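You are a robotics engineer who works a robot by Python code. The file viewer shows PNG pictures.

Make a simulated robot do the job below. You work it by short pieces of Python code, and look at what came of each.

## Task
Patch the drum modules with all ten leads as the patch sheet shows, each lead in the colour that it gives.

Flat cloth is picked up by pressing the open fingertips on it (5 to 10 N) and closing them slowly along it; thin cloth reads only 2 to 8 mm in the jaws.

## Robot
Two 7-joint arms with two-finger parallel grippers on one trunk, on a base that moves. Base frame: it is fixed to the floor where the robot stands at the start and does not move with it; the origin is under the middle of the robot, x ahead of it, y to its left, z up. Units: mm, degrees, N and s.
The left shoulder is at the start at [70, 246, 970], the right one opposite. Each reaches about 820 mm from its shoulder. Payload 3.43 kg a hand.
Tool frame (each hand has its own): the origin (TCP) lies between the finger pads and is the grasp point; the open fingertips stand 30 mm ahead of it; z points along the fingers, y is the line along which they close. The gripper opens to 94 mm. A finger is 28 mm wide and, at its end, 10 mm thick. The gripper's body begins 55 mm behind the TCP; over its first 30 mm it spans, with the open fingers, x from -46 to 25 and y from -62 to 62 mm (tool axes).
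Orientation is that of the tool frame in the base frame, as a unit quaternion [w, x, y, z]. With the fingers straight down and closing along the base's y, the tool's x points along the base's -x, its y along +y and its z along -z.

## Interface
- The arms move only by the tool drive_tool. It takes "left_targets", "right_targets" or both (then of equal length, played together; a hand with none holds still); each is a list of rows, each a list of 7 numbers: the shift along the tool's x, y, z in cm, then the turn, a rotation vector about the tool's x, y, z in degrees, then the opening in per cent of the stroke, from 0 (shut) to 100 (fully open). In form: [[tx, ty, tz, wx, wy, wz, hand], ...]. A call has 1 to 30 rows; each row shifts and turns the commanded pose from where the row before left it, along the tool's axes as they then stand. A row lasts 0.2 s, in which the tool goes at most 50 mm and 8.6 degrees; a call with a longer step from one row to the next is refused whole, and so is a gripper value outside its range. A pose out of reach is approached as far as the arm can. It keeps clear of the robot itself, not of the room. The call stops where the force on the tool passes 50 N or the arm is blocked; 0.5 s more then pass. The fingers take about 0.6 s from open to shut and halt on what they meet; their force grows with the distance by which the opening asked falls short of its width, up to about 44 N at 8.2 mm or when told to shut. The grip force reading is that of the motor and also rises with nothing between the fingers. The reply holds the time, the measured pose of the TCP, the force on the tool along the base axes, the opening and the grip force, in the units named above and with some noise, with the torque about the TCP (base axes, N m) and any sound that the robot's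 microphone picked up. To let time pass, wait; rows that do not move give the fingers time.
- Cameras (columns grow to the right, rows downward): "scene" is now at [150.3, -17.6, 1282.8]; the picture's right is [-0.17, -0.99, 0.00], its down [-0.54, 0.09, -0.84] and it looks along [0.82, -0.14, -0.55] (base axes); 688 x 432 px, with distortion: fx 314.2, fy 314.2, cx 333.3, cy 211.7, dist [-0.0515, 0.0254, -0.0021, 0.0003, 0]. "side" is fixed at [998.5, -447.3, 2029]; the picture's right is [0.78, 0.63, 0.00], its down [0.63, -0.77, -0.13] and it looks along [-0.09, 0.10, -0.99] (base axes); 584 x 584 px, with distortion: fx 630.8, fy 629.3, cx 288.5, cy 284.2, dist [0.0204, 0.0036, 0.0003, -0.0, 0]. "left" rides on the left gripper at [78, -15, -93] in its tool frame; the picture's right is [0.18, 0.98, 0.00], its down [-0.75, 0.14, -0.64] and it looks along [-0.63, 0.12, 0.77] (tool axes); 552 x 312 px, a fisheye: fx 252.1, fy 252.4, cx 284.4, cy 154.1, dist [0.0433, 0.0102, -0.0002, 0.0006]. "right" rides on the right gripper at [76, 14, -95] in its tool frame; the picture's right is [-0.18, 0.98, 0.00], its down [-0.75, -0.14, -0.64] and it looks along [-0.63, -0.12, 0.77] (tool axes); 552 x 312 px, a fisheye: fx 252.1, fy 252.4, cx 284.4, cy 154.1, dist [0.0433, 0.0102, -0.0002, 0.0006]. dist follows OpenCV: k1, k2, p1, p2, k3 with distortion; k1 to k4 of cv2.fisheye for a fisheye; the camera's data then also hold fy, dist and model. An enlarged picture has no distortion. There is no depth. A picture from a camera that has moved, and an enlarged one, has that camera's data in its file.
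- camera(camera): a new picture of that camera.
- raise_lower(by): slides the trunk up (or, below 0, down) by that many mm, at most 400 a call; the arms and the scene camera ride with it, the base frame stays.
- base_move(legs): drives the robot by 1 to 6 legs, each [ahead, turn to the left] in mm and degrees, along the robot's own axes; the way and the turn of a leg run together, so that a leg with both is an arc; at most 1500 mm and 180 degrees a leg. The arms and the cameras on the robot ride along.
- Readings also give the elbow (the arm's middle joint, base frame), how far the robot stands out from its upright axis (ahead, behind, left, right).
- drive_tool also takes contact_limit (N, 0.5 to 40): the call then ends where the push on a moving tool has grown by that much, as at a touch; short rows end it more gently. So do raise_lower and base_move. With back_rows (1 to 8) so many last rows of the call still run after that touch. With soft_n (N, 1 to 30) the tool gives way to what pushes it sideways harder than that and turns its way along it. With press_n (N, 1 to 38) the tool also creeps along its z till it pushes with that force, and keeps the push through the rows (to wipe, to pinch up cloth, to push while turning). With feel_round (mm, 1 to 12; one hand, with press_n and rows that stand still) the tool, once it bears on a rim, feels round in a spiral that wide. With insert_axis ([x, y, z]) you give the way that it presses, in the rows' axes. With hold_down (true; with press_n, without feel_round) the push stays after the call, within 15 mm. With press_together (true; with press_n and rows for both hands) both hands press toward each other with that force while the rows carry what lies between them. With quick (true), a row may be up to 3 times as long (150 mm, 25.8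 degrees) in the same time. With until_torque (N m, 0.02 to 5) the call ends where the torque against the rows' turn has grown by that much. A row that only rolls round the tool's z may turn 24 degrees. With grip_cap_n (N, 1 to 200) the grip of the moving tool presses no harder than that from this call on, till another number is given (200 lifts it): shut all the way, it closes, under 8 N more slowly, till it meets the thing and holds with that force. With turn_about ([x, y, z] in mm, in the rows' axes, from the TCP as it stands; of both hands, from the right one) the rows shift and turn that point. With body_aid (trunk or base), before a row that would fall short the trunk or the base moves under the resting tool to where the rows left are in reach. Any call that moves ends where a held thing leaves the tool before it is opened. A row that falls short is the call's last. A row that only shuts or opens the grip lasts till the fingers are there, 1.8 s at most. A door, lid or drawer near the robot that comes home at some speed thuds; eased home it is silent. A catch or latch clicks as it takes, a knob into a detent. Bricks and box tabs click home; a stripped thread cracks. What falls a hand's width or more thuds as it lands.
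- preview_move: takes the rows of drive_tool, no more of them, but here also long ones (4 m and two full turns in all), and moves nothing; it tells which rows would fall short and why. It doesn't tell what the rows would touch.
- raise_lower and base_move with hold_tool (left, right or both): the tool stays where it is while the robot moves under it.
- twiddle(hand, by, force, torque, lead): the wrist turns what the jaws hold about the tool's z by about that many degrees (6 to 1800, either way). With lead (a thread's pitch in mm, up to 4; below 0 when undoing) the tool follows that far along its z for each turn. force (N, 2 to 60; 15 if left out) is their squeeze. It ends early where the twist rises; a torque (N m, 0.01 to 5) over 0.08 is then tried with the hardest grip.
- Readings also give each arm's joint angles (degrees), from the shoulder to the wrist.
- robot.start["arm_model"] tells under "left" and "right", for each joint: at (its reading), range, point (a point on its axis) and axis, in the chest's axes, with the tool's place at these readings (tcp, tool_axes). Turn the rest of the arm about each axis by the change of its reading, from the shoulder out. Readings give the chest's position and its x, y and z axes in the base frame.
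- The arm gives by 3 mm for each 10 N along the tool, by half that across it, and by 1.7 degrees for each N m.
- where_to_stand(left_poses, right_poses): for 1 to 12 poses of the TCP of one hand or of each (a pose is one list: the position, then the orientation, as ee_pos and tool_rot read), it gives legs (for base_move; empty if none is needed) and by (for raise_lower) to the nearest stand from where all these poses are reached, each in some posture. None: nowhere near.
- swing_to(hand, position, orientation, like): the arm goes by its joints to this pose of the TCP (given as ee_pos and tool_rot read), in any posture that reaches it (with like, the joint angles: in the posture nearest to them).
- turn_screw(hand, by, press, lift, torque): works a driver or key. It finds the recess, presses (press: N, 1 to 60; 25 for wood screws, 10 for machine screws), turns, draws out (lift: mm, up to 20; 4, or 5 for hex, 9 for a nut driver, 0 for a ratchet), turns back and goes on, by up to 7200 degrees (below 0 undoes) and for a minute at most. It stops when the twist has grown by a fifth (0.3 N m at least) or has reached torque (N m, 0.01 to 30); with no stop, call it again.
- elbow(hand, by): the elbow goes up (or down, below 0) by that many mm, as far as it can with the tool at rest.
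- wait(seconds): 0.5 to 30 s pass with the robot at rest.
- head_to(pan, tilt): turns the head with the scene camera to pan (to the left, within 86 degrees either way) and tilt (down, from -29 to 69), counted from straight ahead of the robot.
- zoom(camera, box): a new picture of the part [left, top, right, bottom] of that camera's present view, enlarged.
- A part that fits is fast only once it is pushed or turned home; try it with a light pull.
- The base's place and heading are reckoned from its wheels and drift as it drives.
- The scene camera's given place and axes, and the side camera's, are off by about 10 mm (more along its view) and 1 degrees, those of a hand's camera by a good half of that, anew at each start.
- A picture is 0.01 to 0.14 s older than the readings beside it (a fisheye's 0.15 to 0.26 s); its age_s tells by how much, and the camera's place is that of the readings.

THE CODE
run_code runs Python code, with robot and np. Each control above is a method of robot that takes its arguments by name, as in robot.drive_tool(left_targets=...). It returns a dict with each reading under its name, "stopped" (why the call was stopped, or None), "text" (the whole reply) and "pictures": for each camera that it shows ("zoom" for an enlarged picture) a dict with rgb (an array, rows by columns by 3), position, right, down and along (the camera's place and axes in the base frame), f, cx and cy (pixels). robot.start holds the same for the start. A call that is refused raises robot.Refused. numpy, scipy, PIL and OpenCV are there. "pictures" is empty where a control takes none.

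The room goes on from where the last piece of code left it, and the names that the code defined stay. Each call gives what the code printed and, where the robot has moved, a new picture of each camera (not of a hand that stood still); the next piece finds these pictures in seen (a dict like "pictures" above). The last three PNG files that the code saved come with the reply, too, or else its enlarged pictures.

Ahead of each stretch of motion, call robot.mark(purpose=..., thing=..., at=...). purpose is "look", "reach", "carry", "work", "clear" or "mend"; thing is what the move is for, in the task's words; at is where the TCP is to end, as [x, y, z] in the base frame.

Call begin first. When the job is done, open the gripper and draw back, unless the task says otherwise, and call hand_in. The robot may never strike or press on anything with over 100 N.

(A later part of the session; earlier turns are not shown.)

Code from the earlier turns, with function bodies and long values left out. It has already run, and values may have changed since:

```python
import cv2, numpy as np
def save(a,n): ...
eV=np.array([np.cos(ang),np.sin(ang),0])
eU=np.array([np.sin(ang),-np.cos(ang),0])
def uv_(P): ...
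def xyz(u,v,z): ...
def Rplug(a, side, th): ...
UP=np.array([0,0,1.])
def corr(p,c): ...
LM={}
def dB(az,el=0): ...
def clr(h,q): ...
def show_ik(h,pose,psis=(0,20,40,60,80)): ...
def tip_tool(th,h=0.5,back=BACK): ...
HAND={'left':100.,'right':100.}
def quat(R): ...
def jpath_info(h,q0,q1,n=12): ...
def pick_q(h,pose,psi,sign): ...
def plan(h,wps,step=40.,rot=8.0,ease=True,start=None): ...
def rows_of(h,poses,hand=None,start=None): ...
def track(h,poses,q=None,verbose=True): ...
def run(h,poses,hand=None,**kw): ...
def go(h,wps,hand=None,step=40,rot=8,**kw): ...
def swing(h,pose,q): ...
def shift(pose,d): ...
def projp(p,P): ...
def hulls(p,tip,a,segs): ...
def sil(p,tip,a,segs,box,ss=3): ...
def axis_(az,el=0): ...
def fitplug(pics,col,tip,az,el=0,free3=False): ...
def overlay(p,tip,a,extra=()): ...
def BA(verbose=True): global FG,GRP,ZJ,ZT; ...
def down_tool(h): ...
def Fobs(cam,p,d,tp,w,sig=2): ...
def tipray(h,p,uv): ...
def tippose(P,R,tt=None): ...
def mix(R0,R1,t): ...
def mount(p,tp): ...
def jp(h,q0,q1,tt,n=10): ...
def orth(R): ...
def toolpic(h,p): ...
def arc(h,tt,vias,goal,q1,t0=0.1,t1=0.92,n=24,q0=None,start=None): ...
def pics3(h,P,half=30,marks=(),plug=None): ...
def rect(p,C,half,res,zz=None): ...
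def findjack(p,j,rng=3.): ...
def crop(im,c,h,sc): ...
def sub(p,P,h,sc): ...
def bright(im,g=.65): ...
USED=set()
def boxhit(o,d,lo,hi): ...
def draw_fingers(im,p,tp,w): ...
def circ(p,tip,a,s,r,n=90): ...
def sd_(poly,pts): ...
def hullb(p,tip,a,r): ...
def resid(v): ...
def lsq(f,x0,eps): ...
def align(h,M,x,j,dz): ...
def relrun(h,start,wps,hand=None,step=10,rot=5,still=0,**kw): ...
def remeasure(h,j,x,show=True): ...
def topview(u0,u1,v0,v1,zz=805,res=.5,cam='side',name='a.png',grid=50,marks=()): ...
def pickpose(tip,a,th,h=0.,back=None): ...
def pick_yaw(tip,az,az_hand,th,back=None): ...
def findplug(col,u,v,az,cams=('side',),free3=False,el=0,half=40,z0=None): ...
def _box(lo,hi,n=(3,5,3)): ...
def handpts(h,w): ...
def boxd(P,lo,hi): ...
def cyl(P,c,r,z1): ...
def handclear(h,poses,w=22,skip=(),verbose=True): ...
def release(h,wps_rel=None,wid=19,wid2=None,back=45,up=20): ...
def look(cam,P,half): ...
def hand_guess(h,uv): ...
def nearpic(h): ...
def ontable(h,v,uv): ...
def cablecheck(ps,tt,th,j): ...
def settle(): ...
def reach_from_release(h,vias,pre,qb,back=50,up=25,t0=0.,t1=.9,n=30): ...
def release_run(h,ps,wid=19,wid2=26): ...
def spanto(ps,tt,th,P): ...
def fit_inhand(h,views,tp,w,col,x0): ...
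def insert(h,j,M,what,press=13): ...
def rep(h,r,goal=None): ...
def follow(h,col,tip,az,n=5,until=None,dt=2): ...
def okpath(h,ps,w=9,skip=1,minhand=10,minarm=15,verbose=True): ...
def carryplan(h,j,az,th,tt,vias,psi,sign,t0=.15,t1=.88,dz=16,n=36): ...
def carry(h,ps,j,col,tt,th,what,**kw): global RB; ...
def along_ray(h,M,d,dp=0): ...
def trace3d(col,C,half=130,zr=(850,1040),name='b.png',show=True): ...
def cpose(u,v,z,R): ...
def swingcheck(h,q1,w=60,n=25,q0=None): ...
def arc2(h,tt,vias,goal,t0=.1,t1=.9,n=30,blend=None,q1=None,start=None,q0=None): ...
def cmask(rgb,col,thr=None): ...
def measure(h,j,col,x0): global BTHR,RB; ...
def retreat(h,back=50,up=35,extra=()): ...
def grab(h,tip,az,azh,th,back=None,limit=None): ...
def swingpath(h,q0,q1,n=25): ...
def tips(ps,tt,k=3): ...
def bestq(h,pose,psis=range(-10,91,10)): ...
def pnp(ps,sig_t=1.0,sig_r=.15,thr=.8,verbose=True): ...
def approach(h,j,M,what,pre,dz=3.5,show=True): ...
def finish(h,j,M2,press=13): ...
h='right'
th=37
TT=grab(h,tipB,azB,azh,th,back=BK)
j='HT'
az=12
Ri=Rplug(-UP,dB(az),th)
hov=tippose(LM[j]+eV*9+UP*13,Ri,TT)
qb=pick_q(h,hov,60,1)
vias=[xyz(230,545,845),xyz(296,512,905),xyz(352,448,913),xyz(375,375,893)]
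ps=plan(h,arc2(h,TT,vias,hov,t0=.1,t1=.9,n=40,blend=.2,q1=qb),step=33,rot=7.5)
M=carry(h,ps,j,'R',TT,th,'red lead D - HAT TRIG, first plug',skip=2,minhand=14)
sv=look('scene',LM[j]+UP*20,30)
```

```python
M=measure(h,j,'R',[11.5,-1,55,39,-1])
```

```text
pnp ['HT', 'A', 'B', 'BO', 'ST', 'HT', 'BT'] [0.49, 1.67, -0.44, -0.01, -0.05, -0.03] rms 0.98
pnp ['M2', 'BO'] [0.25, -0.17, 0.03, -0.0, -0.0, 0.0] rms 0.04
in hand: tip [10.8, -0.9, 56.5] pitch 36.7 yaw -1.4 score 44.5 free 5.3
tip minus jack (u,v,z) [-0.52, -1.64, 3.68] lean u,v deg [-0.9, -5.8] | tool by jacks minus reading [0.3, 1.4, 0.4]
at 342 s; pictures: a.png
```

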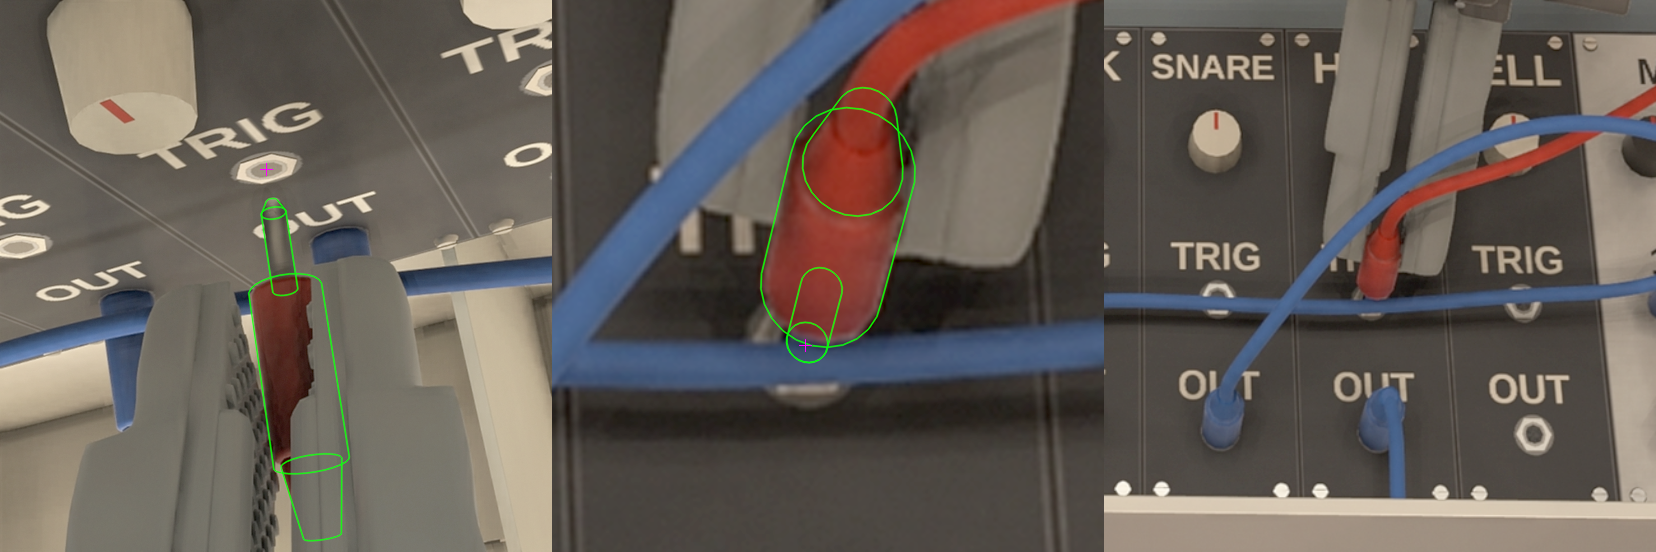

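```python
sv=look('scene',LM['HT']+UP*25,15);sv=corr(sv,pnp([sv],.7,.02));s2=look('scene',LM['KT']+UP*12,15);s2=corr(s2,pnp([s2],.7,.02));print(uv_(sv['position']))
q1=sub(sv,M['tip']+UP*25,46,6);q2=sub(s2,LM['KT']+UP*11,46,6)
def rings(p,tip,a):
    im=bright(p['rgb']).copy()
    for s,r_ in((14,5),(39,5),(49,2.4)):
        c=circ(p,tip,a,s,r_);
        for pt in c[::3]: cv2.circle(im,(int(round(pt[0])),int(round(pt[1]))),1,(0,255,0),-1)
    return im
try:
    save(np.hstack([bright(q1['rgb']),rings(q1,M['tip'],M['a']),rings(q2,LM['KT']-UP*14,-UP)]),'a.png')
except Exception as e: print(e);save(np.hstack([bright(q1['rgb']),bright(q2['rgb'])]),'a.png')
sd=look('side',LM['HT']+UP*25,20);save(bright(sd['rgb']),'b.png')
```

```text
pnp ['M2', 'BO'] [0.25, -0.17, 0.03, -0.0, -0.0, 0.0] rms 0.04
pnp ['CLK', 'IN', 'A', 'B'] [0.27, -0.1, 0.23, -0.0, -0.0, 0.0] rms 0.25
[ 304.09263856  122.15167197 1540.70449879]
at 342 s; pictures: a.png, b.png
```

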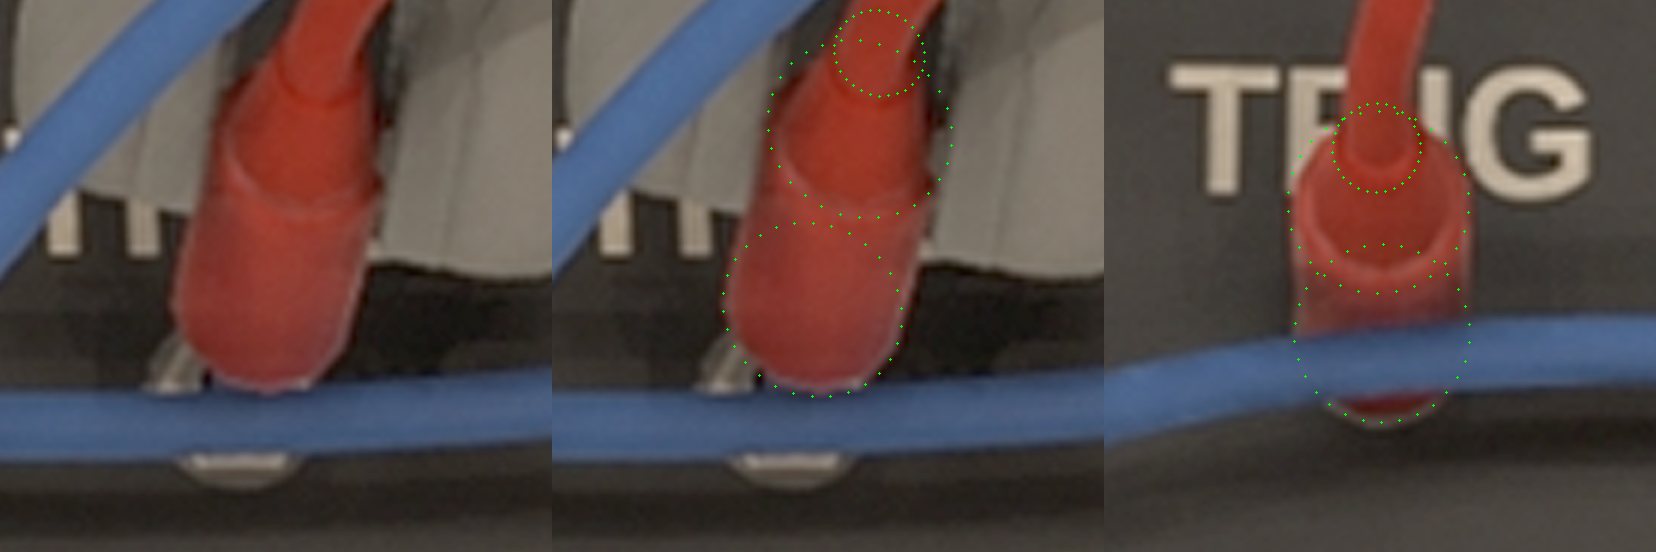

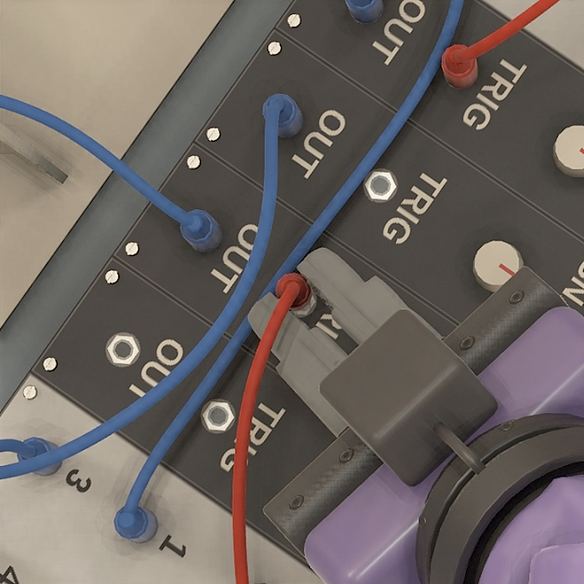

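```python
M['x'][3]=37.2;M['x'][:3]=[11.0,-.9,56.2]
M2=approach(h,j,M,'red plug into HAT TRIG',[],dz=2.5,show=False)
M2=finish(h,j,M2);print(USED)
```

```text
right uvz [380.7, 344.8, 898.7] F [-0.4, 0.4, 0.6] w 8.6 grip 44 q [98, 20, 43, 96, 119, 71, 37] psi 53 clr 102  
tip minus jack [-0.42, -0.94, 2.63] lean [-0.2, -0.3] | by jacks minus reading [0.9, -0.2, 1.0]
right uvz [381.8, 343.8, 897.4] F [0.3, -0.3, 0.1] w 8.6 grip 44 q [98, 20, 43, 96, 119, 70, 38] psi 53 clr 102  
right uvz [380.5, 345.5, 881.6] F [-0.2, -0.2, 1.7] w 8.6 grip 43 q [95, 19, 43, 93, 119, 72, 36] psi 54 clr 97 ['the right tool went since the first touch: [1.1, 0.0, -6.7]', 'heard: snap', 'stopped in row 3 (right hand): it sank and bears again, or is held from two sides; the commanded pose is now t'] STOPPED
348.3
tip minus jack [-0.14, -0.16, -14.31] lean [0.0, -1.3] | by jacks minus reading [1.1, 0.8, 0.7]
{'M3', 'M4', 'SO', 'KO', 'M1', 'HO', 'C', 'HT', 'KT'}
at 349 s; pictures: scene, right, side, a.png
```

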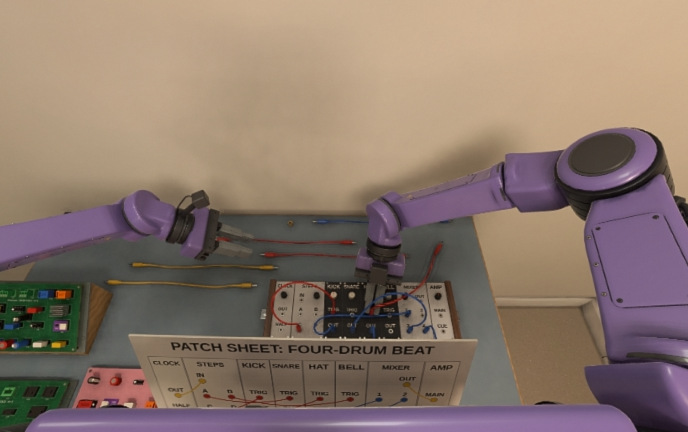

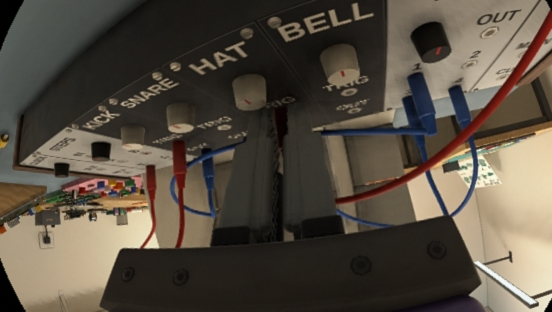

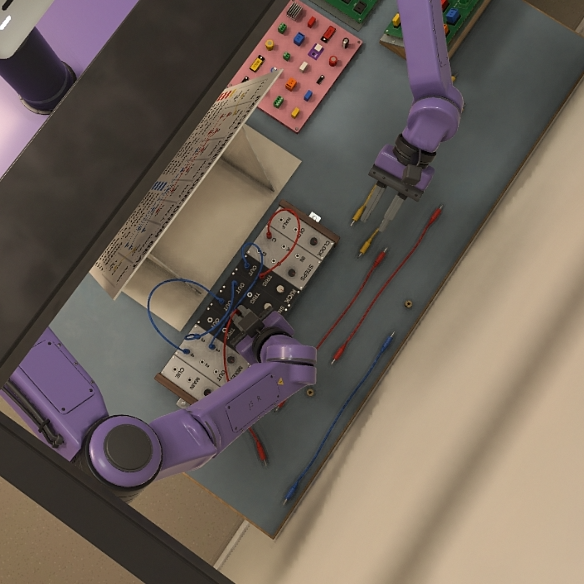

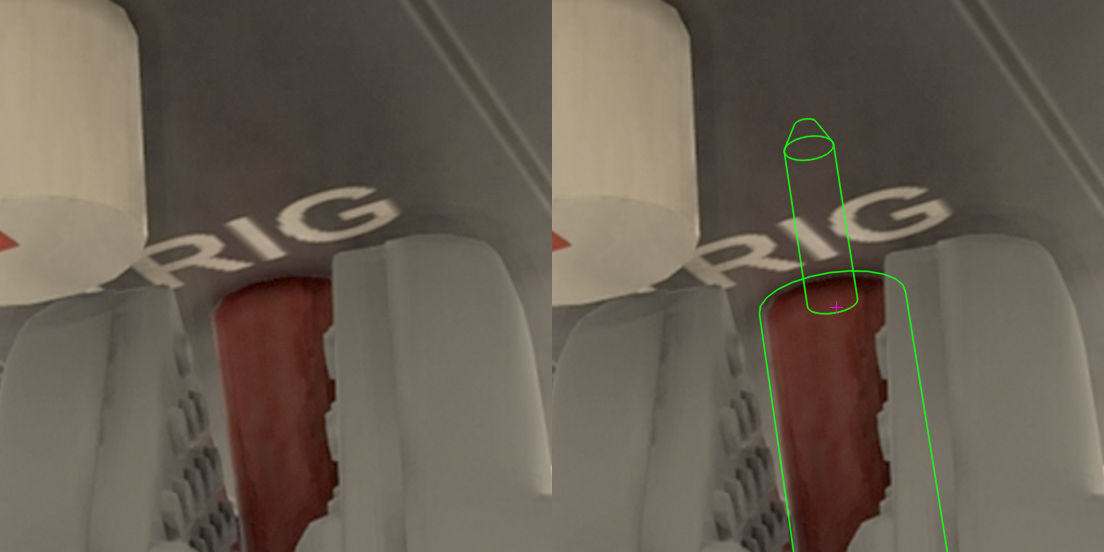

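```python
im=topview(400,650,380,600,res=.3,cam='scene',name='b.png')
tipA,azA,_=findplug('R',552,522,32,cams=('side','scene'))
for azh in(35,45,55,62):
    for th_ in(35,40):
        pk=pick_yaw(tipA,azA,azh,th_,19);print(azh,th_,bestq(h,pk).get('+'));handclear(h,[pk],22)
```

```text
plug R tip [473.1, 443.6, 803.8] az 87.7 el 0.0 misfit 0.000
35 35 (np.float64(51.07849874742897), 50, [87, -2, 32, 101, 13, 105, 132], 51, 21)
hand clearance (mm, part, thing, row): [(0, 'body', 'case', 0), (0, 'body', 'knob', 0), (0, 'fing', 'case', 0), (0, 'wrist', 'knob', 0), (3, 'fing', 'knob', 0), (4, 'wrist', 'HT', 0), (4, 'wrist', 'case', 0), (7, 'wrist', 'SO', 0), (10, 'wrist', 'HO', 0), (11, 'body', 'HT', 0), (15, 'wrist', 'KO', 0), (18, 'wrist', 'KT', 0), (19, 'body', 'M1', 0), (23, 'body', 'table', 0)]
35 40 (60, 50, [89, 1, 33, 103, 16, 98, 133], 64, 24)
hand clearance (mm, part, thing, row): [(0, 'body', 'case', 0), (0, 'body', 'knob', 0), (0, 'fing', 'case', 0), (0, 'wrist', 'HT', 0), (7, 'fing', 'knob', 0), (11, 'wrist', 'knob', 0), (15, 'body', 'HT', 0), (15, 'wrist', 'case', 0), (19, 'body', 'M1', 0), (20, 'wrist', 'SO', 0), (21, 'wrist', 'HO', 0)]
45 35 (np.float64(51.08391630425808), 50, [86, -5, 33, 95, 22, 106, 133], 51, 18)
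hand clearance (mm, part, thing, row): [(0, 'body', 'case', 0), (0, 'body', 'knob', 0), (0, 'fing', 'case', 0), (0, 'wrist', 'knob', 0), (4, 'wrist', 'case', 0), (7, 'wrist', 'HT', 0), (8, 'fing', 'knob', 0), (10, 'wrist', 'KT', 0), (12, 'wrist', 'KO', 0), (13, 'body', 'HT', 0), (15, 'wrist', 'SO', 0), (23, 'body', 'table', 0), (28, 'wrist', 'HO', 0)]
45 40 (60, 80, [72, 15, 55, 98, -7, 121, 109], 61, 38)
hand clearance (mm, part, thing, row): [(0, 'body', 'case', 0), (0, 'body', 'knob', 0), (0, 'fing', 'case', 0), (3, 'wrist', 'knob', 0), (9, 'wrist', 'HT', 0), (10, 'fing', 'knob', 0), (15, 'wrist', 'case', 0), (19, 'body', 'HT', 0), (24, 'wrist', 'KT', 0), (26, 'wrist', 'SO', 0)]
55 35 (np.float64(46.99377435951841), 50, [85, -6, 35, 89, 31, 107, 133], 47, 17)
hand clearance (mm, part, thing, row): [(0, 'body', 'case', 0), (0, 'body', 'knob', 0), (0, 'fing', 'case', 0), (0, 'wrist', 'knob', 0), (4, 'wrist', 'case', 0), (5, 'body', 'HT', 0), (10, 'wrist', 'KT', 0), (18, 'wrist', 'HT', 0), (20, 'fing', 'knob', 0), (23, 'body', 'table', 0), (24, 'wrist', 'KO', 0)]
55 40 (np.float64(55.77487131710524), 50, [87, -4, 36, 92, 34, 101, 135], 56, 19)
hand clearance (mm, part, thing, row): [(0, 'body', 'case', 0), (0, 'fing', 'case', 0), (2, 'body', 'knob', 0), (3, 'wrist', 'knob', 0), (11, 'body', 'HT', 0), (15, 'wrist', 'case', 0), (20, 'fing', 'knob', 0), (22, 'wrist', 'HT', 0), (24, 'wrist', 'KT', 0)]
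62 35 (np.float64(43.94850217759583), 50, [84, -7, 35, 84, 36, 108, 133], 44, 16)
hand clearance (mm, part, thing, row): [(0, 'body', 'case', 0), (0, 'body', 'knob', 0), (0, 'fing', 'case', 0), (0, 'wrist', 'knob', 0), (4, 'wrist', 'case', 0), (13, 'body', 'HT', 0), (17, 'wrist', 'KT', 0), (21, 'fing', 'knob', 0), (23, 'body', 'table', 0), (30, 'wrist', 'HT', 0)]
62 40 (np.float64(52.88349098998279), 50, [87, -5, 36, 88, 39, 102, 135], 53, 18)
hand clearance (mm, part, thing, row): [(0, 'body', 'case', 0), (0, 'fing', 'case', 0), (3, 'body', 'knob', 0), (3, 'wrist', 'knob', 0), (14, 'body', 'HT', 0), (15, 'wrist', 'case', 0), (25, 'fing', 'knob', 0), (28, 'wrist', 'KT', 0)]
at 353 s; pictures: b.png, a.png
```

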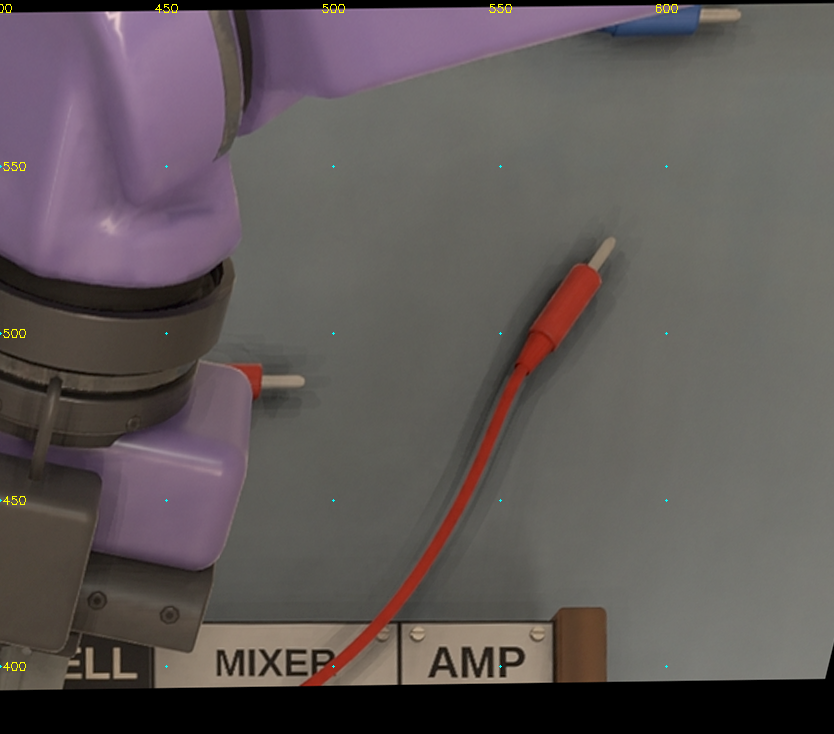

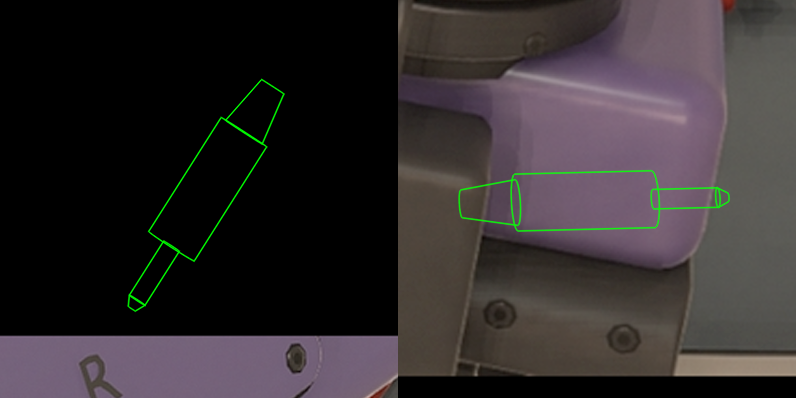

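```python
tipA,azA,_=findplug('R',584,528,36,cams=('side','scene'))
for azh in(36,48,60):
    for th_ in(35,40):
        pk=pick_yaw(tipA,azA,azh,th_,19);print(azh,th_,bestq(h,pk).get('+'));handclear(h,[pk],22)
```

```text
plug R tip [586.6, 527.9, 803.8] az 34.7 el 0.0 misfit 0.028
36 35 (np.float64(51.08821083702219), 90, [54, 45, 75, 102, -32, 105, 92], 51, 42)
hand clearance (mm, part, thing, row): [(0, 'body', 'case', 0), (4, 'wrist', 'case', 0), (15, 'body', 'knob', 0), (15, 'wrist', 'M1', 0), (15, 'wrist', 'knob', 0), (23, 'body', 'table', 0), (27, 'fing', 'case', 0)]
36 40 (60, 20, [99, 4, 13, 103, 21, 73, 150], 66, 22)
hand clearance (mm, part, thing, row): [(1, 'body', 'case', 0), (15, 'wrist', 'case', 0), (22, 'wrist', 'knob', 0), (25, 'body', 'knob', 0)]
48 35 (np.float64(51.08797184773846), 90, [57, 39, 74, 96, -28, 115, 94], 51, 48)
hand clearance (mm, part, thing, row): [(1, 'body', 'case', 0), (7, 'wrist', 'case', 0), (12, 'body', 'knob', 0), (20, 'wrist', 'knob', 0), (23, 'body', 'table', 0), (29, 'wrist', 'M1', 0)]
48 40 (60, 20, [98, 0, 15, 98, 37, 72, 149], 66, 23)
hand clearance (mm, part, thing, row): [(6, 'body', 'case', 0), (18, 'wrist', 'case', 0), (20, 'body', 'knob', 0)]
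60 35 (np.float64(51.089589635962966), 90, [58, 33, 75, 89, -23, 124, 95], 51, 40)
hand clearance (mm, part, thing, row): [(3, 'body', 'case', 0), (18, 'wrist', 'case', 0), (23, 'body', 'table', 0)]
60 40 (60, 20, [97, -2, 16, 92, 52, 73, 146], 66, 21)
hand clearance (mm, part, thing, row): [(10, 'body', 'case', 0), (28, 'wrist', 'case', 0)]
at 356 s; pictures: a.png
```

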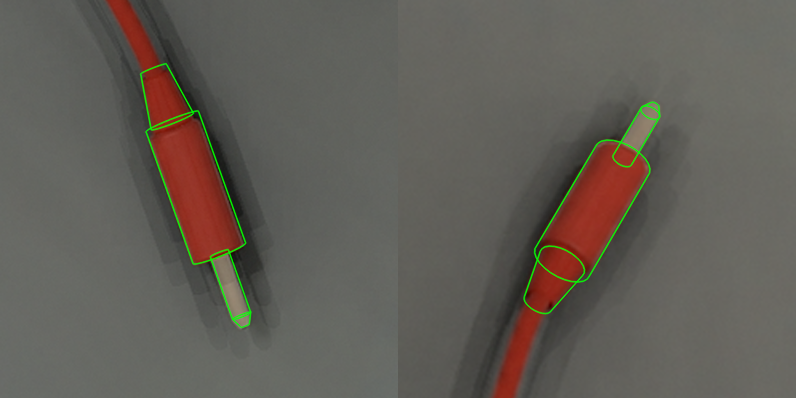

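```python
th=39;azh=65;BK=18.5
pk=pick_yaw(tipA,azA,azh,th,BK);handclear(h,[pk],24);show_ik(h,pk,(20,30,40,50))
psr=retreat(h,back=50,up=45);qr=track(h,psr,verbose=False);print(qr.round());handclear(h,psr,18,skip=('HT',))
for psi,dz in((35,80),(45,90),(35,100)):
    via=shift(pk,UP*dz);q2=pick_q(h,via,psi,1);print(q2.round());swingcheck(h,q2,24,q0=qr);track(h,plan(h,[pk],start=via),q=q2,verbose=False)
```

```text
hand clearance (mm, part, thing, row): [(11, 'body', 'case', 0), (29, 'body', 'table', 0)]
  psi 20 [96, -3, 16, 88, -81, -75, 7] clear 63
  psi 20 [96, -3, 16, 88, 57, 75, 145] clear 63
  psi 30 [94, 4, 23, 88, -85, -83, 8] clear 63
  psi 30 [94, 4, 23, 88, 47, 83, 140] clear 63
  psi 40 [91, 10, 30, 88, -89, -90, 8] clear 63
  psi 40 [91, 10, 30, 88, 37, 90, 135] clear 63
  psi 50 [86, 17, 37, 88, -93, -98, 8] clear 63
  psi 50 [86, 17, 37, 88, 27, 98, 128] clear 63
rows 4 worst clearance 91 max joint step 4
[105.  23.  46.  95. 120.  83.  32.]
hand clearance (mm, part, thing, row): [(7, 'fing', 'knob', 0), (14, 'fing', 'case', 0)]
[106.  11.  27. 101.  45.  90. 134.]
swing: arm clr 91 hand [(21, 'fing', 'case', 12), (24, 'fing', 'knob', 9)] tcp [[386, 376, 966], [425, 382, 938], [463, 395, 918], [497, 415, 906], [525, 439, 902], [544, 466, 904], [555, 495, 910]]
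rows 4 worst clearance 63 max joint step 5
[103.  18.  34. 102.  35. 100. 127.]
swing: arm clr 91 hand [(28, 'fing', 'case', 12), (29, 'fing', 'knob', 9)] tcp [[386, 376, 966], [427, 382, 941], [466, 396, 923], [500, 416, 913], [527, 440, 910], [546, 467, 913], [555, 495, 920]]
rows 4 worst clearance 63 max joint step 5
[109.  12.  28. 104.  46.  91. 133.]
swing: arm clr 91 hand [] tcp [[386, 376, 966], [425, 382, 941], [462, 395, 925], [496, 415, 917], [523, 439, 916], [544, 467, 921], [555, 495, 930]]
rows 4 worst clearance 63 max joint step 6
at 356 s; pictures: none, as the robot has not moved
```

```python
psr=retreat(h,back=50,up=72);qr=track(h,psr,verbose=False)
via=shift(pk,UP*115);q2=pick_q(h,via,35,1);swingcheck(h,q2,24,q0=qr)
robot.mark(purpose='clear',thing='red plug in HAT TRIG',at=psr[-1][0].round().tolist())
r=release_run(h,psr)
if not r['stopped']:
    robot.mark(purpose='reach',thing='red lead D - HAT TRIG, second plug',at=pk[0].round().tolist())
    r=swing(h,via,q2)
    r=go(h,[shift(pk,UP*20)],hand=27,step=34)
    tipB,azB,vel=follow(h,'R',tipA,azA,n=3,dt=1)
```

```text
rows 5 worst clearance 91 max joint step 3
swing: arm clr 91 hand [] tcp [[386, 376, 993], [424, 383, 966], [461, 396, 947], [495, 416, 937], [523, 440, 934], [543, 467, 937], [555, 495, 945]]
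right uvz [386.3, 375.8, 992.6] F [0.6, -0.7, -0.6] w 24.6 grip 0 q [109, 24, 46, 98, 120, 85, 32] psi 54 clr 91 err [0.2, -0.5, 0.0] 0.2deg  
right uvz [554.5, 493.6, 949.0] F [0.2, -0.9, 0.1] w 24.6 grip 0 q [113, 13, 28, 106, 46, 92, 131] psi 35 clr 110 err [-0.8, -1.1, 3.7] 0.1deg  
right uvz [556.5, 496.6, 851.7] F [-0.4, 0.1, -0.2] w 24.6 grip 0 q [96, 9, 27, 92, 42, 89, 136] psi 36 clr 84 err [1.3, 1.9, 1.4] 0.3deg  
plug R tip [590.1, 525.0, 803.8] az 31.3 el 0.0 misfit 0.102
plug R tip [592.2, 523.7, 803.8] az 35.4 el 0.0 misfit 0.253
  speed 1.20
plug R tip [592.9, 523.2, 803.8] az 35.0 el 0.0 misfit 0.276
  speed 0.44
at 370 s; pictures: scene, right, side, a.png
```

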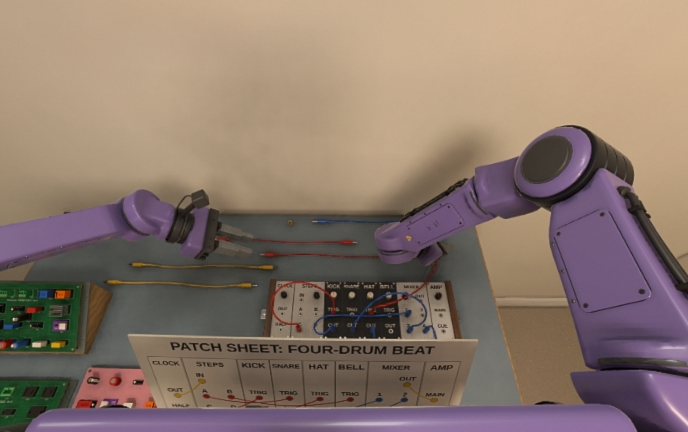

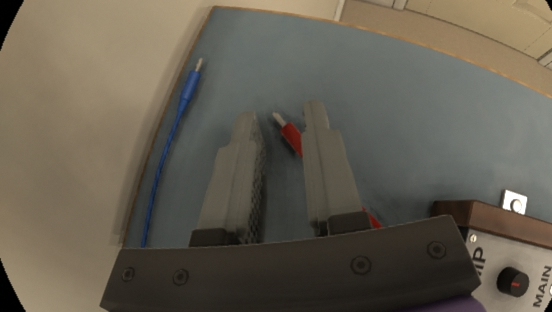

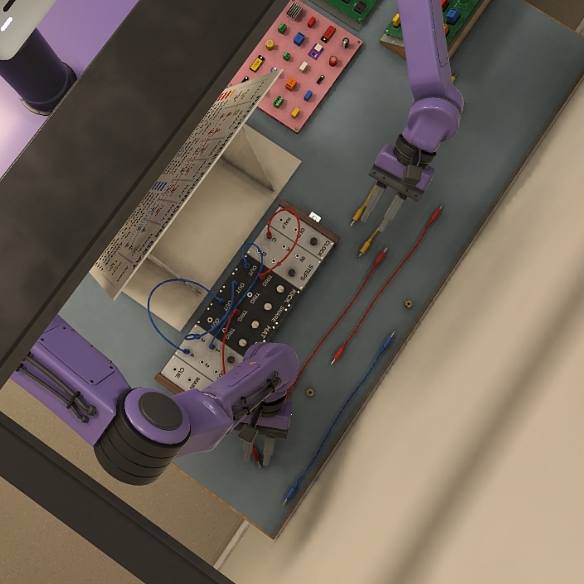

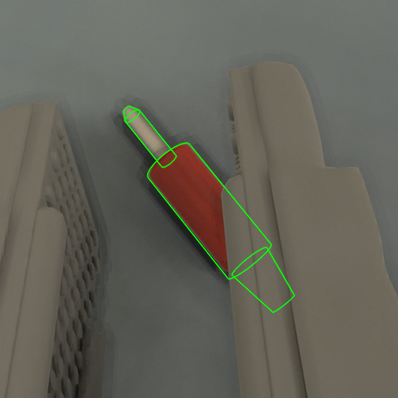

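```python
tipB,azB,_=findplug('R',*uv_(tipB)[:2],35,cams=(h,))
HAND[h]=28
TT=grab(h,tipB+vel*1.5,35.,azh,th,back=BK,limit=6);print(TT)
```

```text
plug R tip [594.1, 522.3, 803.8] az 34.6 el 0.0 misfit 0.314
hand clearance (mm, part, thing, row): [(7, 'body', 'case', 0), (27, 'wrist', 'case', 0), (29, 'body', 'table', 0)]
right uvz [562.1, 487.9, 830.9] F [-0.5, 0.0, -0.7] w 26.5 grip 0 q [93, 9, 26, 90, 40, 88, 138] psi 36 clr 63  
right uvz [563.7, 488.0, 829.4] F [-0.8, 0.2, 1.2] w 8.5 grip 44 q [92, 9, 26, 90, 40, 88, 138] psi 36 clr 62  
corner [576.6 495.  800.6] grip 43.8
[10.33864252  0.         52.11064179]
at 378 s; pictures: scene, right, side, a.png
```

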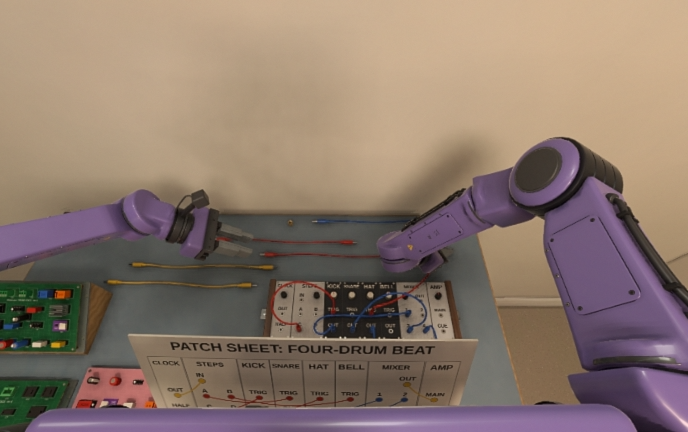

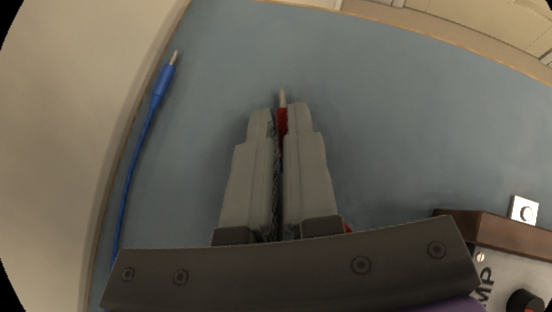

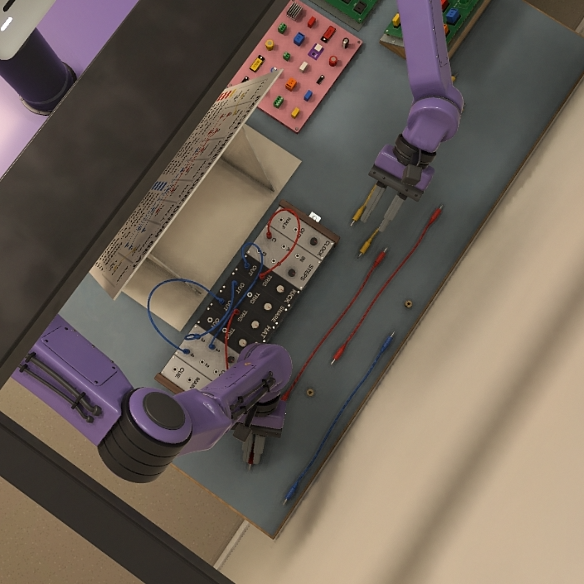

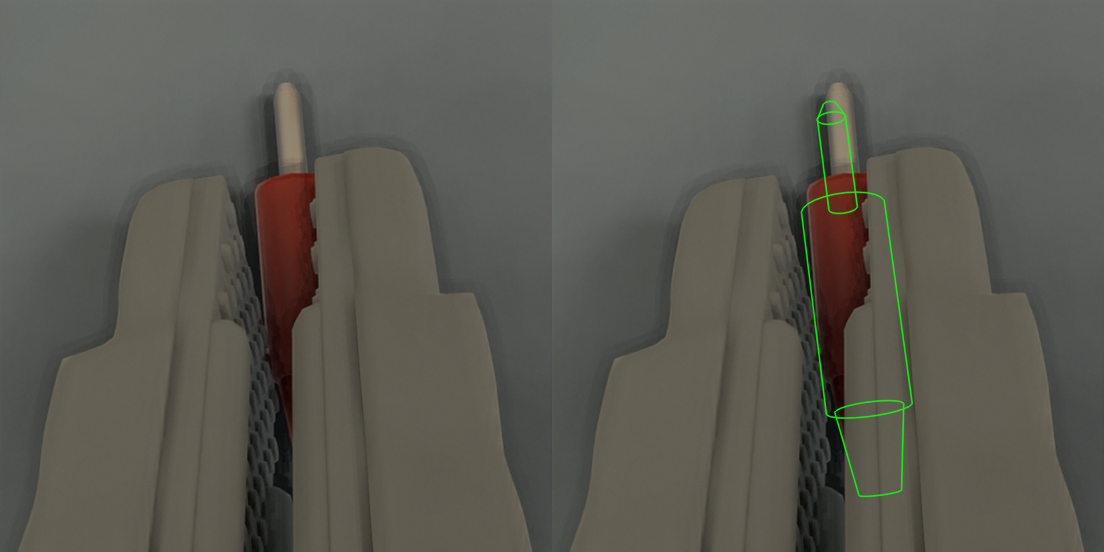

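```python
TT=tip_tool(th,0,21)[0]
Qr=trace3d('R',xyz(235,320,920),half=110,zr=(850,1030),name='b.png')
Qb=trace3d('B',xyz(270,300,880),half=60,zr=(860,940),name='c.png')
```

```text
at 378 s; pictures: b.png, c.png, a.png
```

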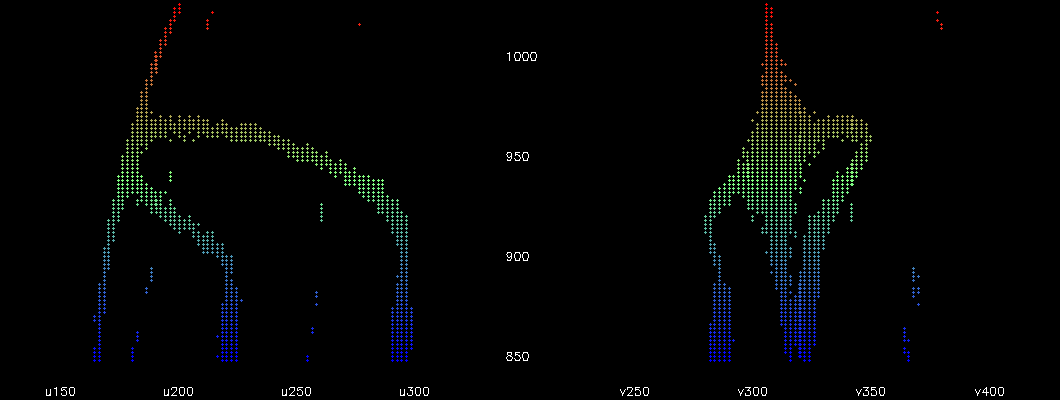

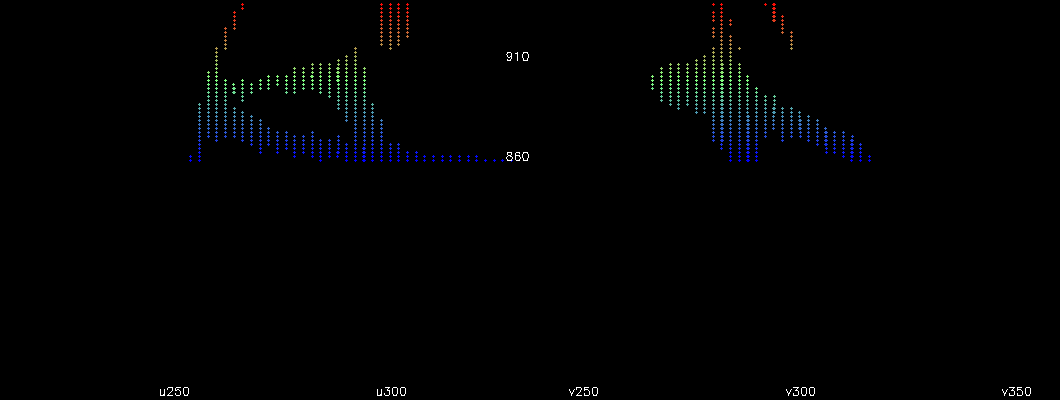

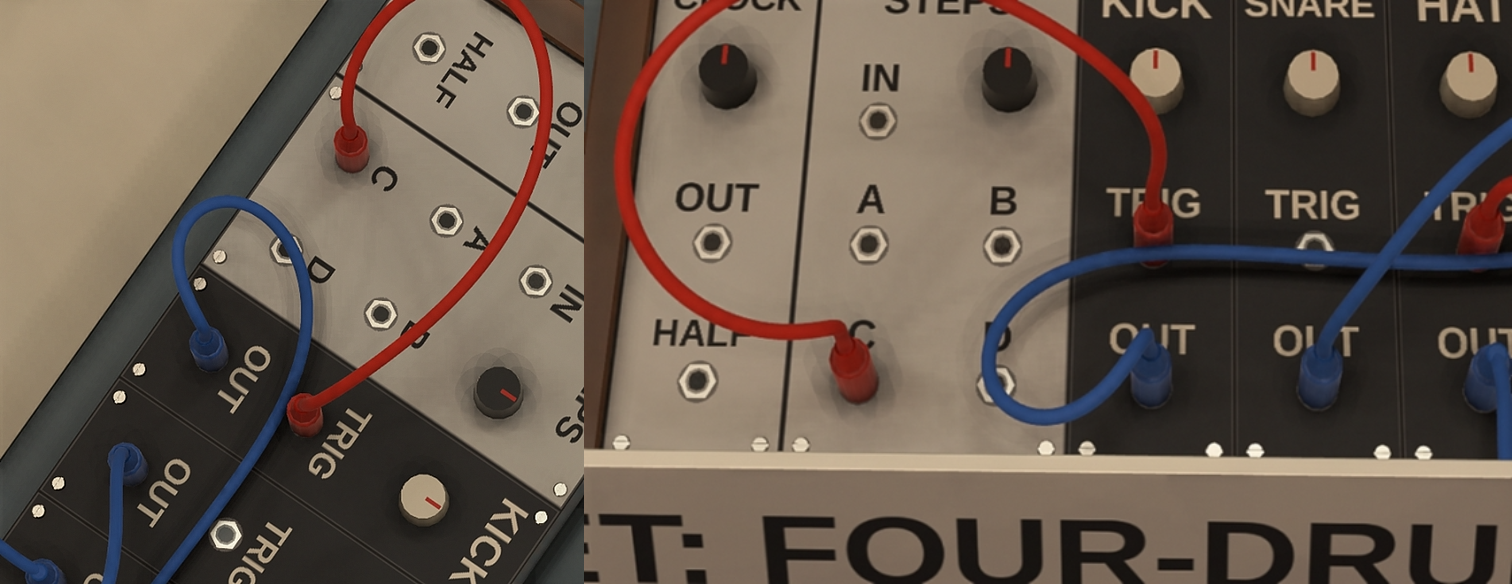

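```python
j='D';az=2
Ri=Rplug(-UP,dB(az),th);hov=tippose(LM[j]+eV*42-eU*8+UP*14,Ri,TT);qb=pick_q(h,hov,55,1);show_ik(h,hov,(40,50,60,70))
vias=[xyz(596,500,860),xyz(525,445,945),xyz(420,415,985),xyz(315,405,950),xyz(256,385,895),xyz(248,355,870)]
fin=[tippose(LM[j]+eV*12-eU*8+UP*5,Ri,TT),tippose(LM[j]+UP*3,Ri,TT),tippose(LM[j]-UP*14,Ri,TT)]
for bl,t0,t1 in((None,.06,.7),(.5,.06,.7),(1,.06,.7)):
    ps=plan(h,arc2(h,TT,vias,hov,t0=t0,t1=t1,n=48,blend=bl,q1=qb),step=36,rot=8);okpath(h,ps,skip=2);spanto(ps,TT,th,LM['HT']+UP*35);track(h,ps+fin)
handclear(h,fin,9)
```

```text
psi 40 [99, -10, 39, 74, 4, -79, -112] clear 74
  psi 40 [99, -10, 39, 74, 140, 79, 23] clear 74
  psi 50 [95, -5, 46, 74, -5, -82, -106] clear 69
  psi 50 [95, -5, 46, 74, 128, 82, 28] clear 69
  psi 60 [90, -1, 53, 74, -14, -86, -99] clear 63
  psi 60 [90, -1, 53, 74, 117, 86, 31] clear 63
  psi 70 [85, 2, 61, 74, -21, -90, -93] clear 57
  psi 70 [85, 2, 61, 74, 105, 90, 34] clear 57
OK rows 20 arm clr 39 limit margin 23 (joint,row) (2, 17) step 10 end q [84, 3, 63, 74, 103, 92, 34] psi 72 hand [(17, 'fing', 'knob', 17), (21, 'wrist', 'wall', 12), (28, 'cam', 'wall', 12), (29, 'fing', 'KT', 17), (29, 'fing', 'case', 17)]
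cable span [256, 223, 190, 175, 171, 171, 166, 158, 154, 136, 132]
   ([562, 487, 847], 36, [95, 10, 27, 93, 40, 89, 137], 3, 79)
   ([533, 457, 940], 44, [114, 22, 33, 113, 51, 84, 119], 8, 116)
   ([493, 429, 997], 53, [121, 32, 42, 118, 69, 83, 91], 10, 122)
   ([442, 421, 1033], 57, [119, 32, 50, 110, 88, 88, 64], 9, 122)
   ([378, 425, 1032], 62, [108, 24, 58, 93, 100, 97, 38], 8, 74)
   ([290, 425, 982], 65, [93, 6, 61, 68, 105, 105, 20], 6, 40)
   ([248, 370, 915], 71, [84, 1, 62, 70, 104, 94, 30], 6, 54)
   ([257, 311, 898], 74, [83, 6, 62, 84, 103, 84, 42], 4, 60)
   ([257, 311, 881], 74, [81, 5, 61, 81, 102, 84, 41], 2, 54)
rows 23 worst clearance 39 max joint step 10
OK rows 20 arm clr 38 limit margin 23 (joint,row) (2, 17) step 9 end q [84, 2, 62, 74, 105, 91, 34] psi 71 hand [(17, 'fing', 'knob', 17), (20, 'wrist', 'wall', 12), (28, 'cam', 'wall', 12), (29, 'fing', 'KT', 17), (29, 'fing', 'case', 17)]
cable span [256, 221, 186, 171, 168, 170, 167, 159, 154, 136, 132]
   ([562, 487, 847], 36, [95, 10, 27, 93, 40, 89, 137], 3, 79)
   ([527, 459, 941], 44, [112, 19, 35, 109, 54, 90, 114], 9, 113)
   ([483, 433, 997], 50, [118, 24, 43, 111, 73, 92, 87], 9, 119)
   ([432, 425, 1031], 54, [117, 24, 50, 103, 89, 96, 61], 8, 110)
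   ([375, 427, 1032], 59, [108, 19, 56, 89, 100, 102, 37], 8, 66)
   ([292, 425, 983], 63, [94, 6, 60, 69, 107, 104, 20], 6, 39)
   ([248, 370, 915], 69, [85, 1, 61, 70, 105, 94, 30], 6, 55)
   ([257, 311, 898], 72, [84, 6, 61, 84, 104, 83, 42], 4, 61)
   ([257, 311, 881], 72, [82, 5, 60, 81, 104, 83, 41], 2, 55)
rows 23 worst clearance 38 max joint step 9
OK rows 21 arm clr 37 limit margin 23 (joint,row) (2, 18) step 10 end q [84, 3, 63, 74, 103, 92, 34] psi 72 hand [(17, 'fing', 'knob', 18), (19, 'wrist', 'wall', 13), (27, 'cam', 'wall', 13), (29, 'fing', 'KT', 18), (29, 'fing', 'case', 18)]
cable span [256, 222, 186, 169, 165, 168, 169, 163, 155, 145, 132, 132]
   ([562, 487, 847], 36, [95, 10, 27, 93, 40, 89, 137], 3, 79)
   ([508, 451, 959], 42, [113, 14, 37, 104, 64, 96, 102], 9, 111)
   ([447, 431, 1015], 48, [116, 16, 46, 99, 84, 103, 68], 8, 107)
   ([382, 428, 1033], 54, [110, 15, 53, 87, 99, 106, 38], 7, 65)
   ([290, 425, 982], 65, [93, 6, 61, 68, 105, 105, 20], 5, 40)
   ([249, 353, 909], 72, [84, 3, 63, 74, 103, 92, 34], 4, 55)
   ([257, 311, 881], 74, [81, 5, 61, 81, 102, 84, 41], 2, 54)
rows 24 worst clearance 37 max joint step 10
hand clearance (mm, part, thing, row): [(1, 'fing', 'case', 2), (9, 'fing', 'C', 0), (13, 'fing', 'KT', 2), (17, 'fing', 'KO', 2)]
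at 378 s; pictures: none, as the robot has not moved
```

```python
vias=[xyz(596,500,860),xyz(525,445,945),xyz(420,412,985),xyz(315,400,950),xyz(256,383,895),xyz(248,355,871)]
ps=plan(h,arc2(h,TT,vias,hov,t0=.06,t1=.7,n=48),step=32,rot=7.5)
M=carry(h,ps,j,'R',TT,th,'red lead D - HAT TRIG, second plug',skip=2)
```

```text
OK rows 22 arm clr 42 limit margin 23 (joint,row) (2, 19) step 9 end q [84, 2, 62, 74, 105, 91, 34] psi 71 hand [(17, 'fing', 'knob', 19), (23, 'wrist', 'wall', 14), (29, 'fing', 'KT', 19), (29, 'fing', 'case', 19)]
right uvz [248.2, 353.4, 910.2] F [-0.3, -0.3, 0.5] w 8.4 grip 44 q [86, 1, 59, 74, 108, 89, 33] psi 68 clr 59 err [-0.9, 0.4, 0.9] 0.3deg  
pnp ['IN', 'A', 'B', 'D', 'CLK', 'HALF', 'IN', 'A', 'B', 'D', 'ST'] [-0.37, 2.18, 0.16, 0.01, 0.04, 0.02] rms 0.65
pnp ['CLK', 'HALF', 'IN', 'A', 'B'] [0.22, -0.05, 0.13, -0.0, -0.0, 0.0] rms 0.38
in hand: tip [11.3, 0.3, 55.5] pitch 38.7 yaw 0.7 score 46.4 free 4.2
tip minus jack (u,v,z) [-8.24, 43.18, 15.21] lean u,v deg [0.4, -0.4] | tool by jacks minus reading [0.5, 2.3, 0.8]
at 384 s; pictures: scene, right, side, a.png
```

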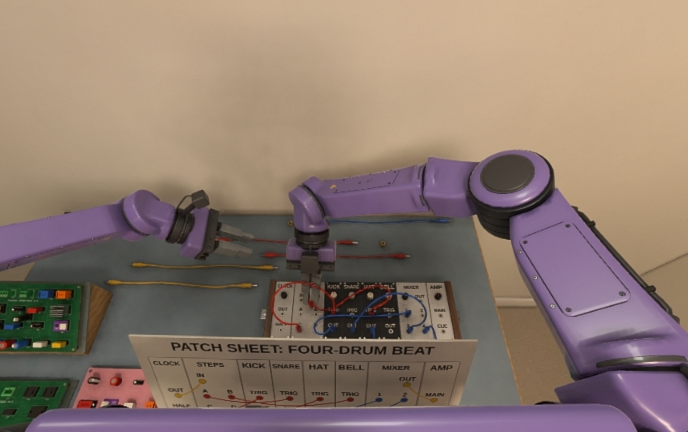

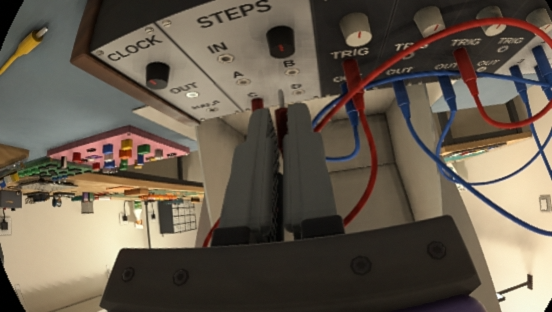

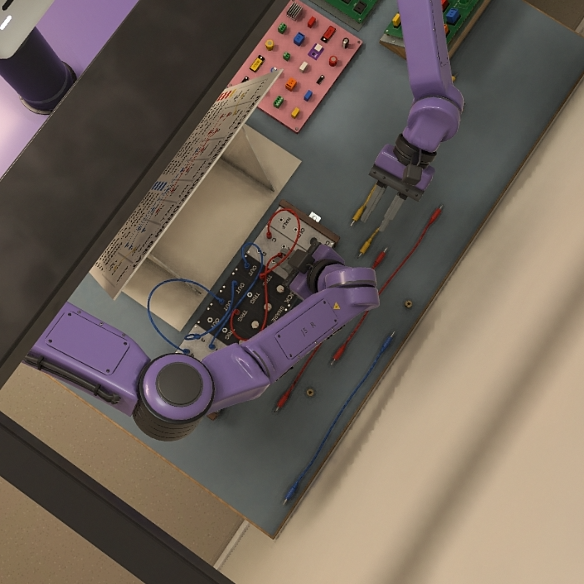

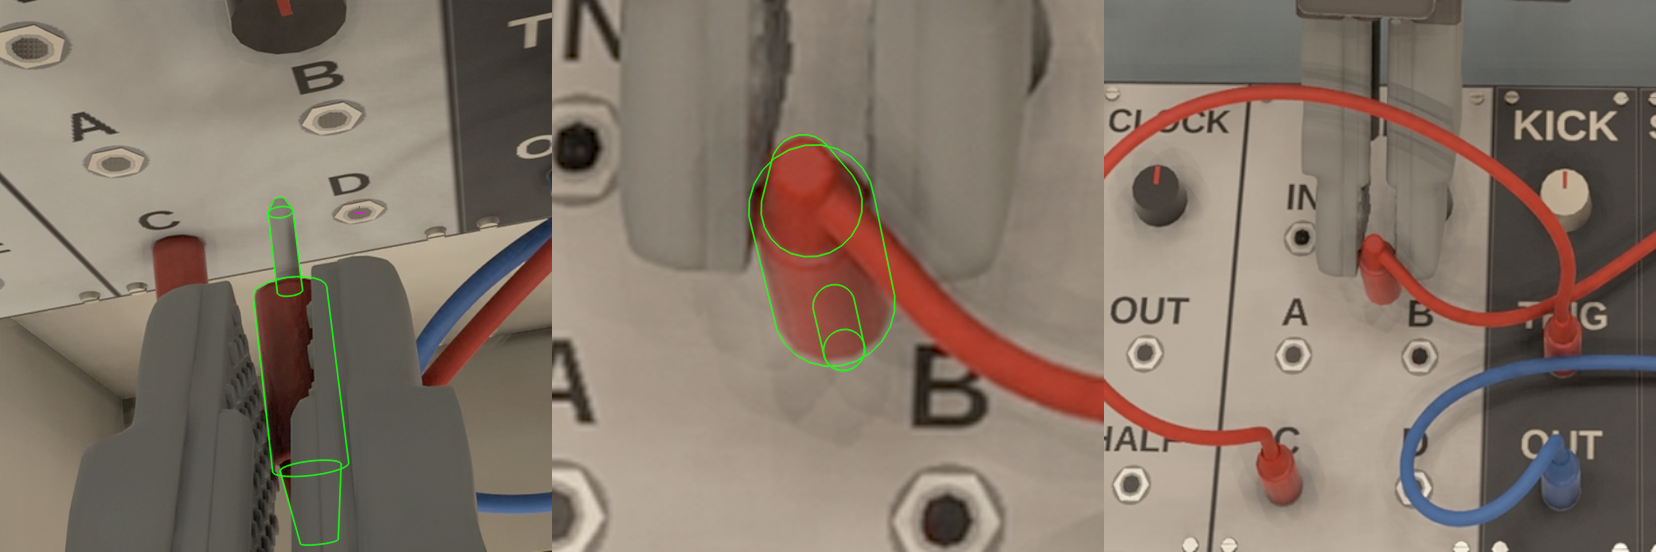

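```python
M2=approach(h,j,M,'red plug into STEPS D',[(-9,26,7),(-8,9,4.5)])
sv=look('scene',LM[j]+UP*20+eV*20,80);save(bright(sv['rgb']),'b.png')
```

```text
right uvz [257.1, 310.6, 900.3] F [0.7, -0.6, -0.3] w 8.4 grip 44 q [86, 5, 59, 85, 107, 81, 42] psi 70 clr 64  
tip minus jack [-0.47, -1.1, 3.68] lean [0.4, 0.2] | by jacks minus reading [-0.5, 0.3, -0.4]
at 386 s; pictures: scene, right, side, a.png, b.png
```

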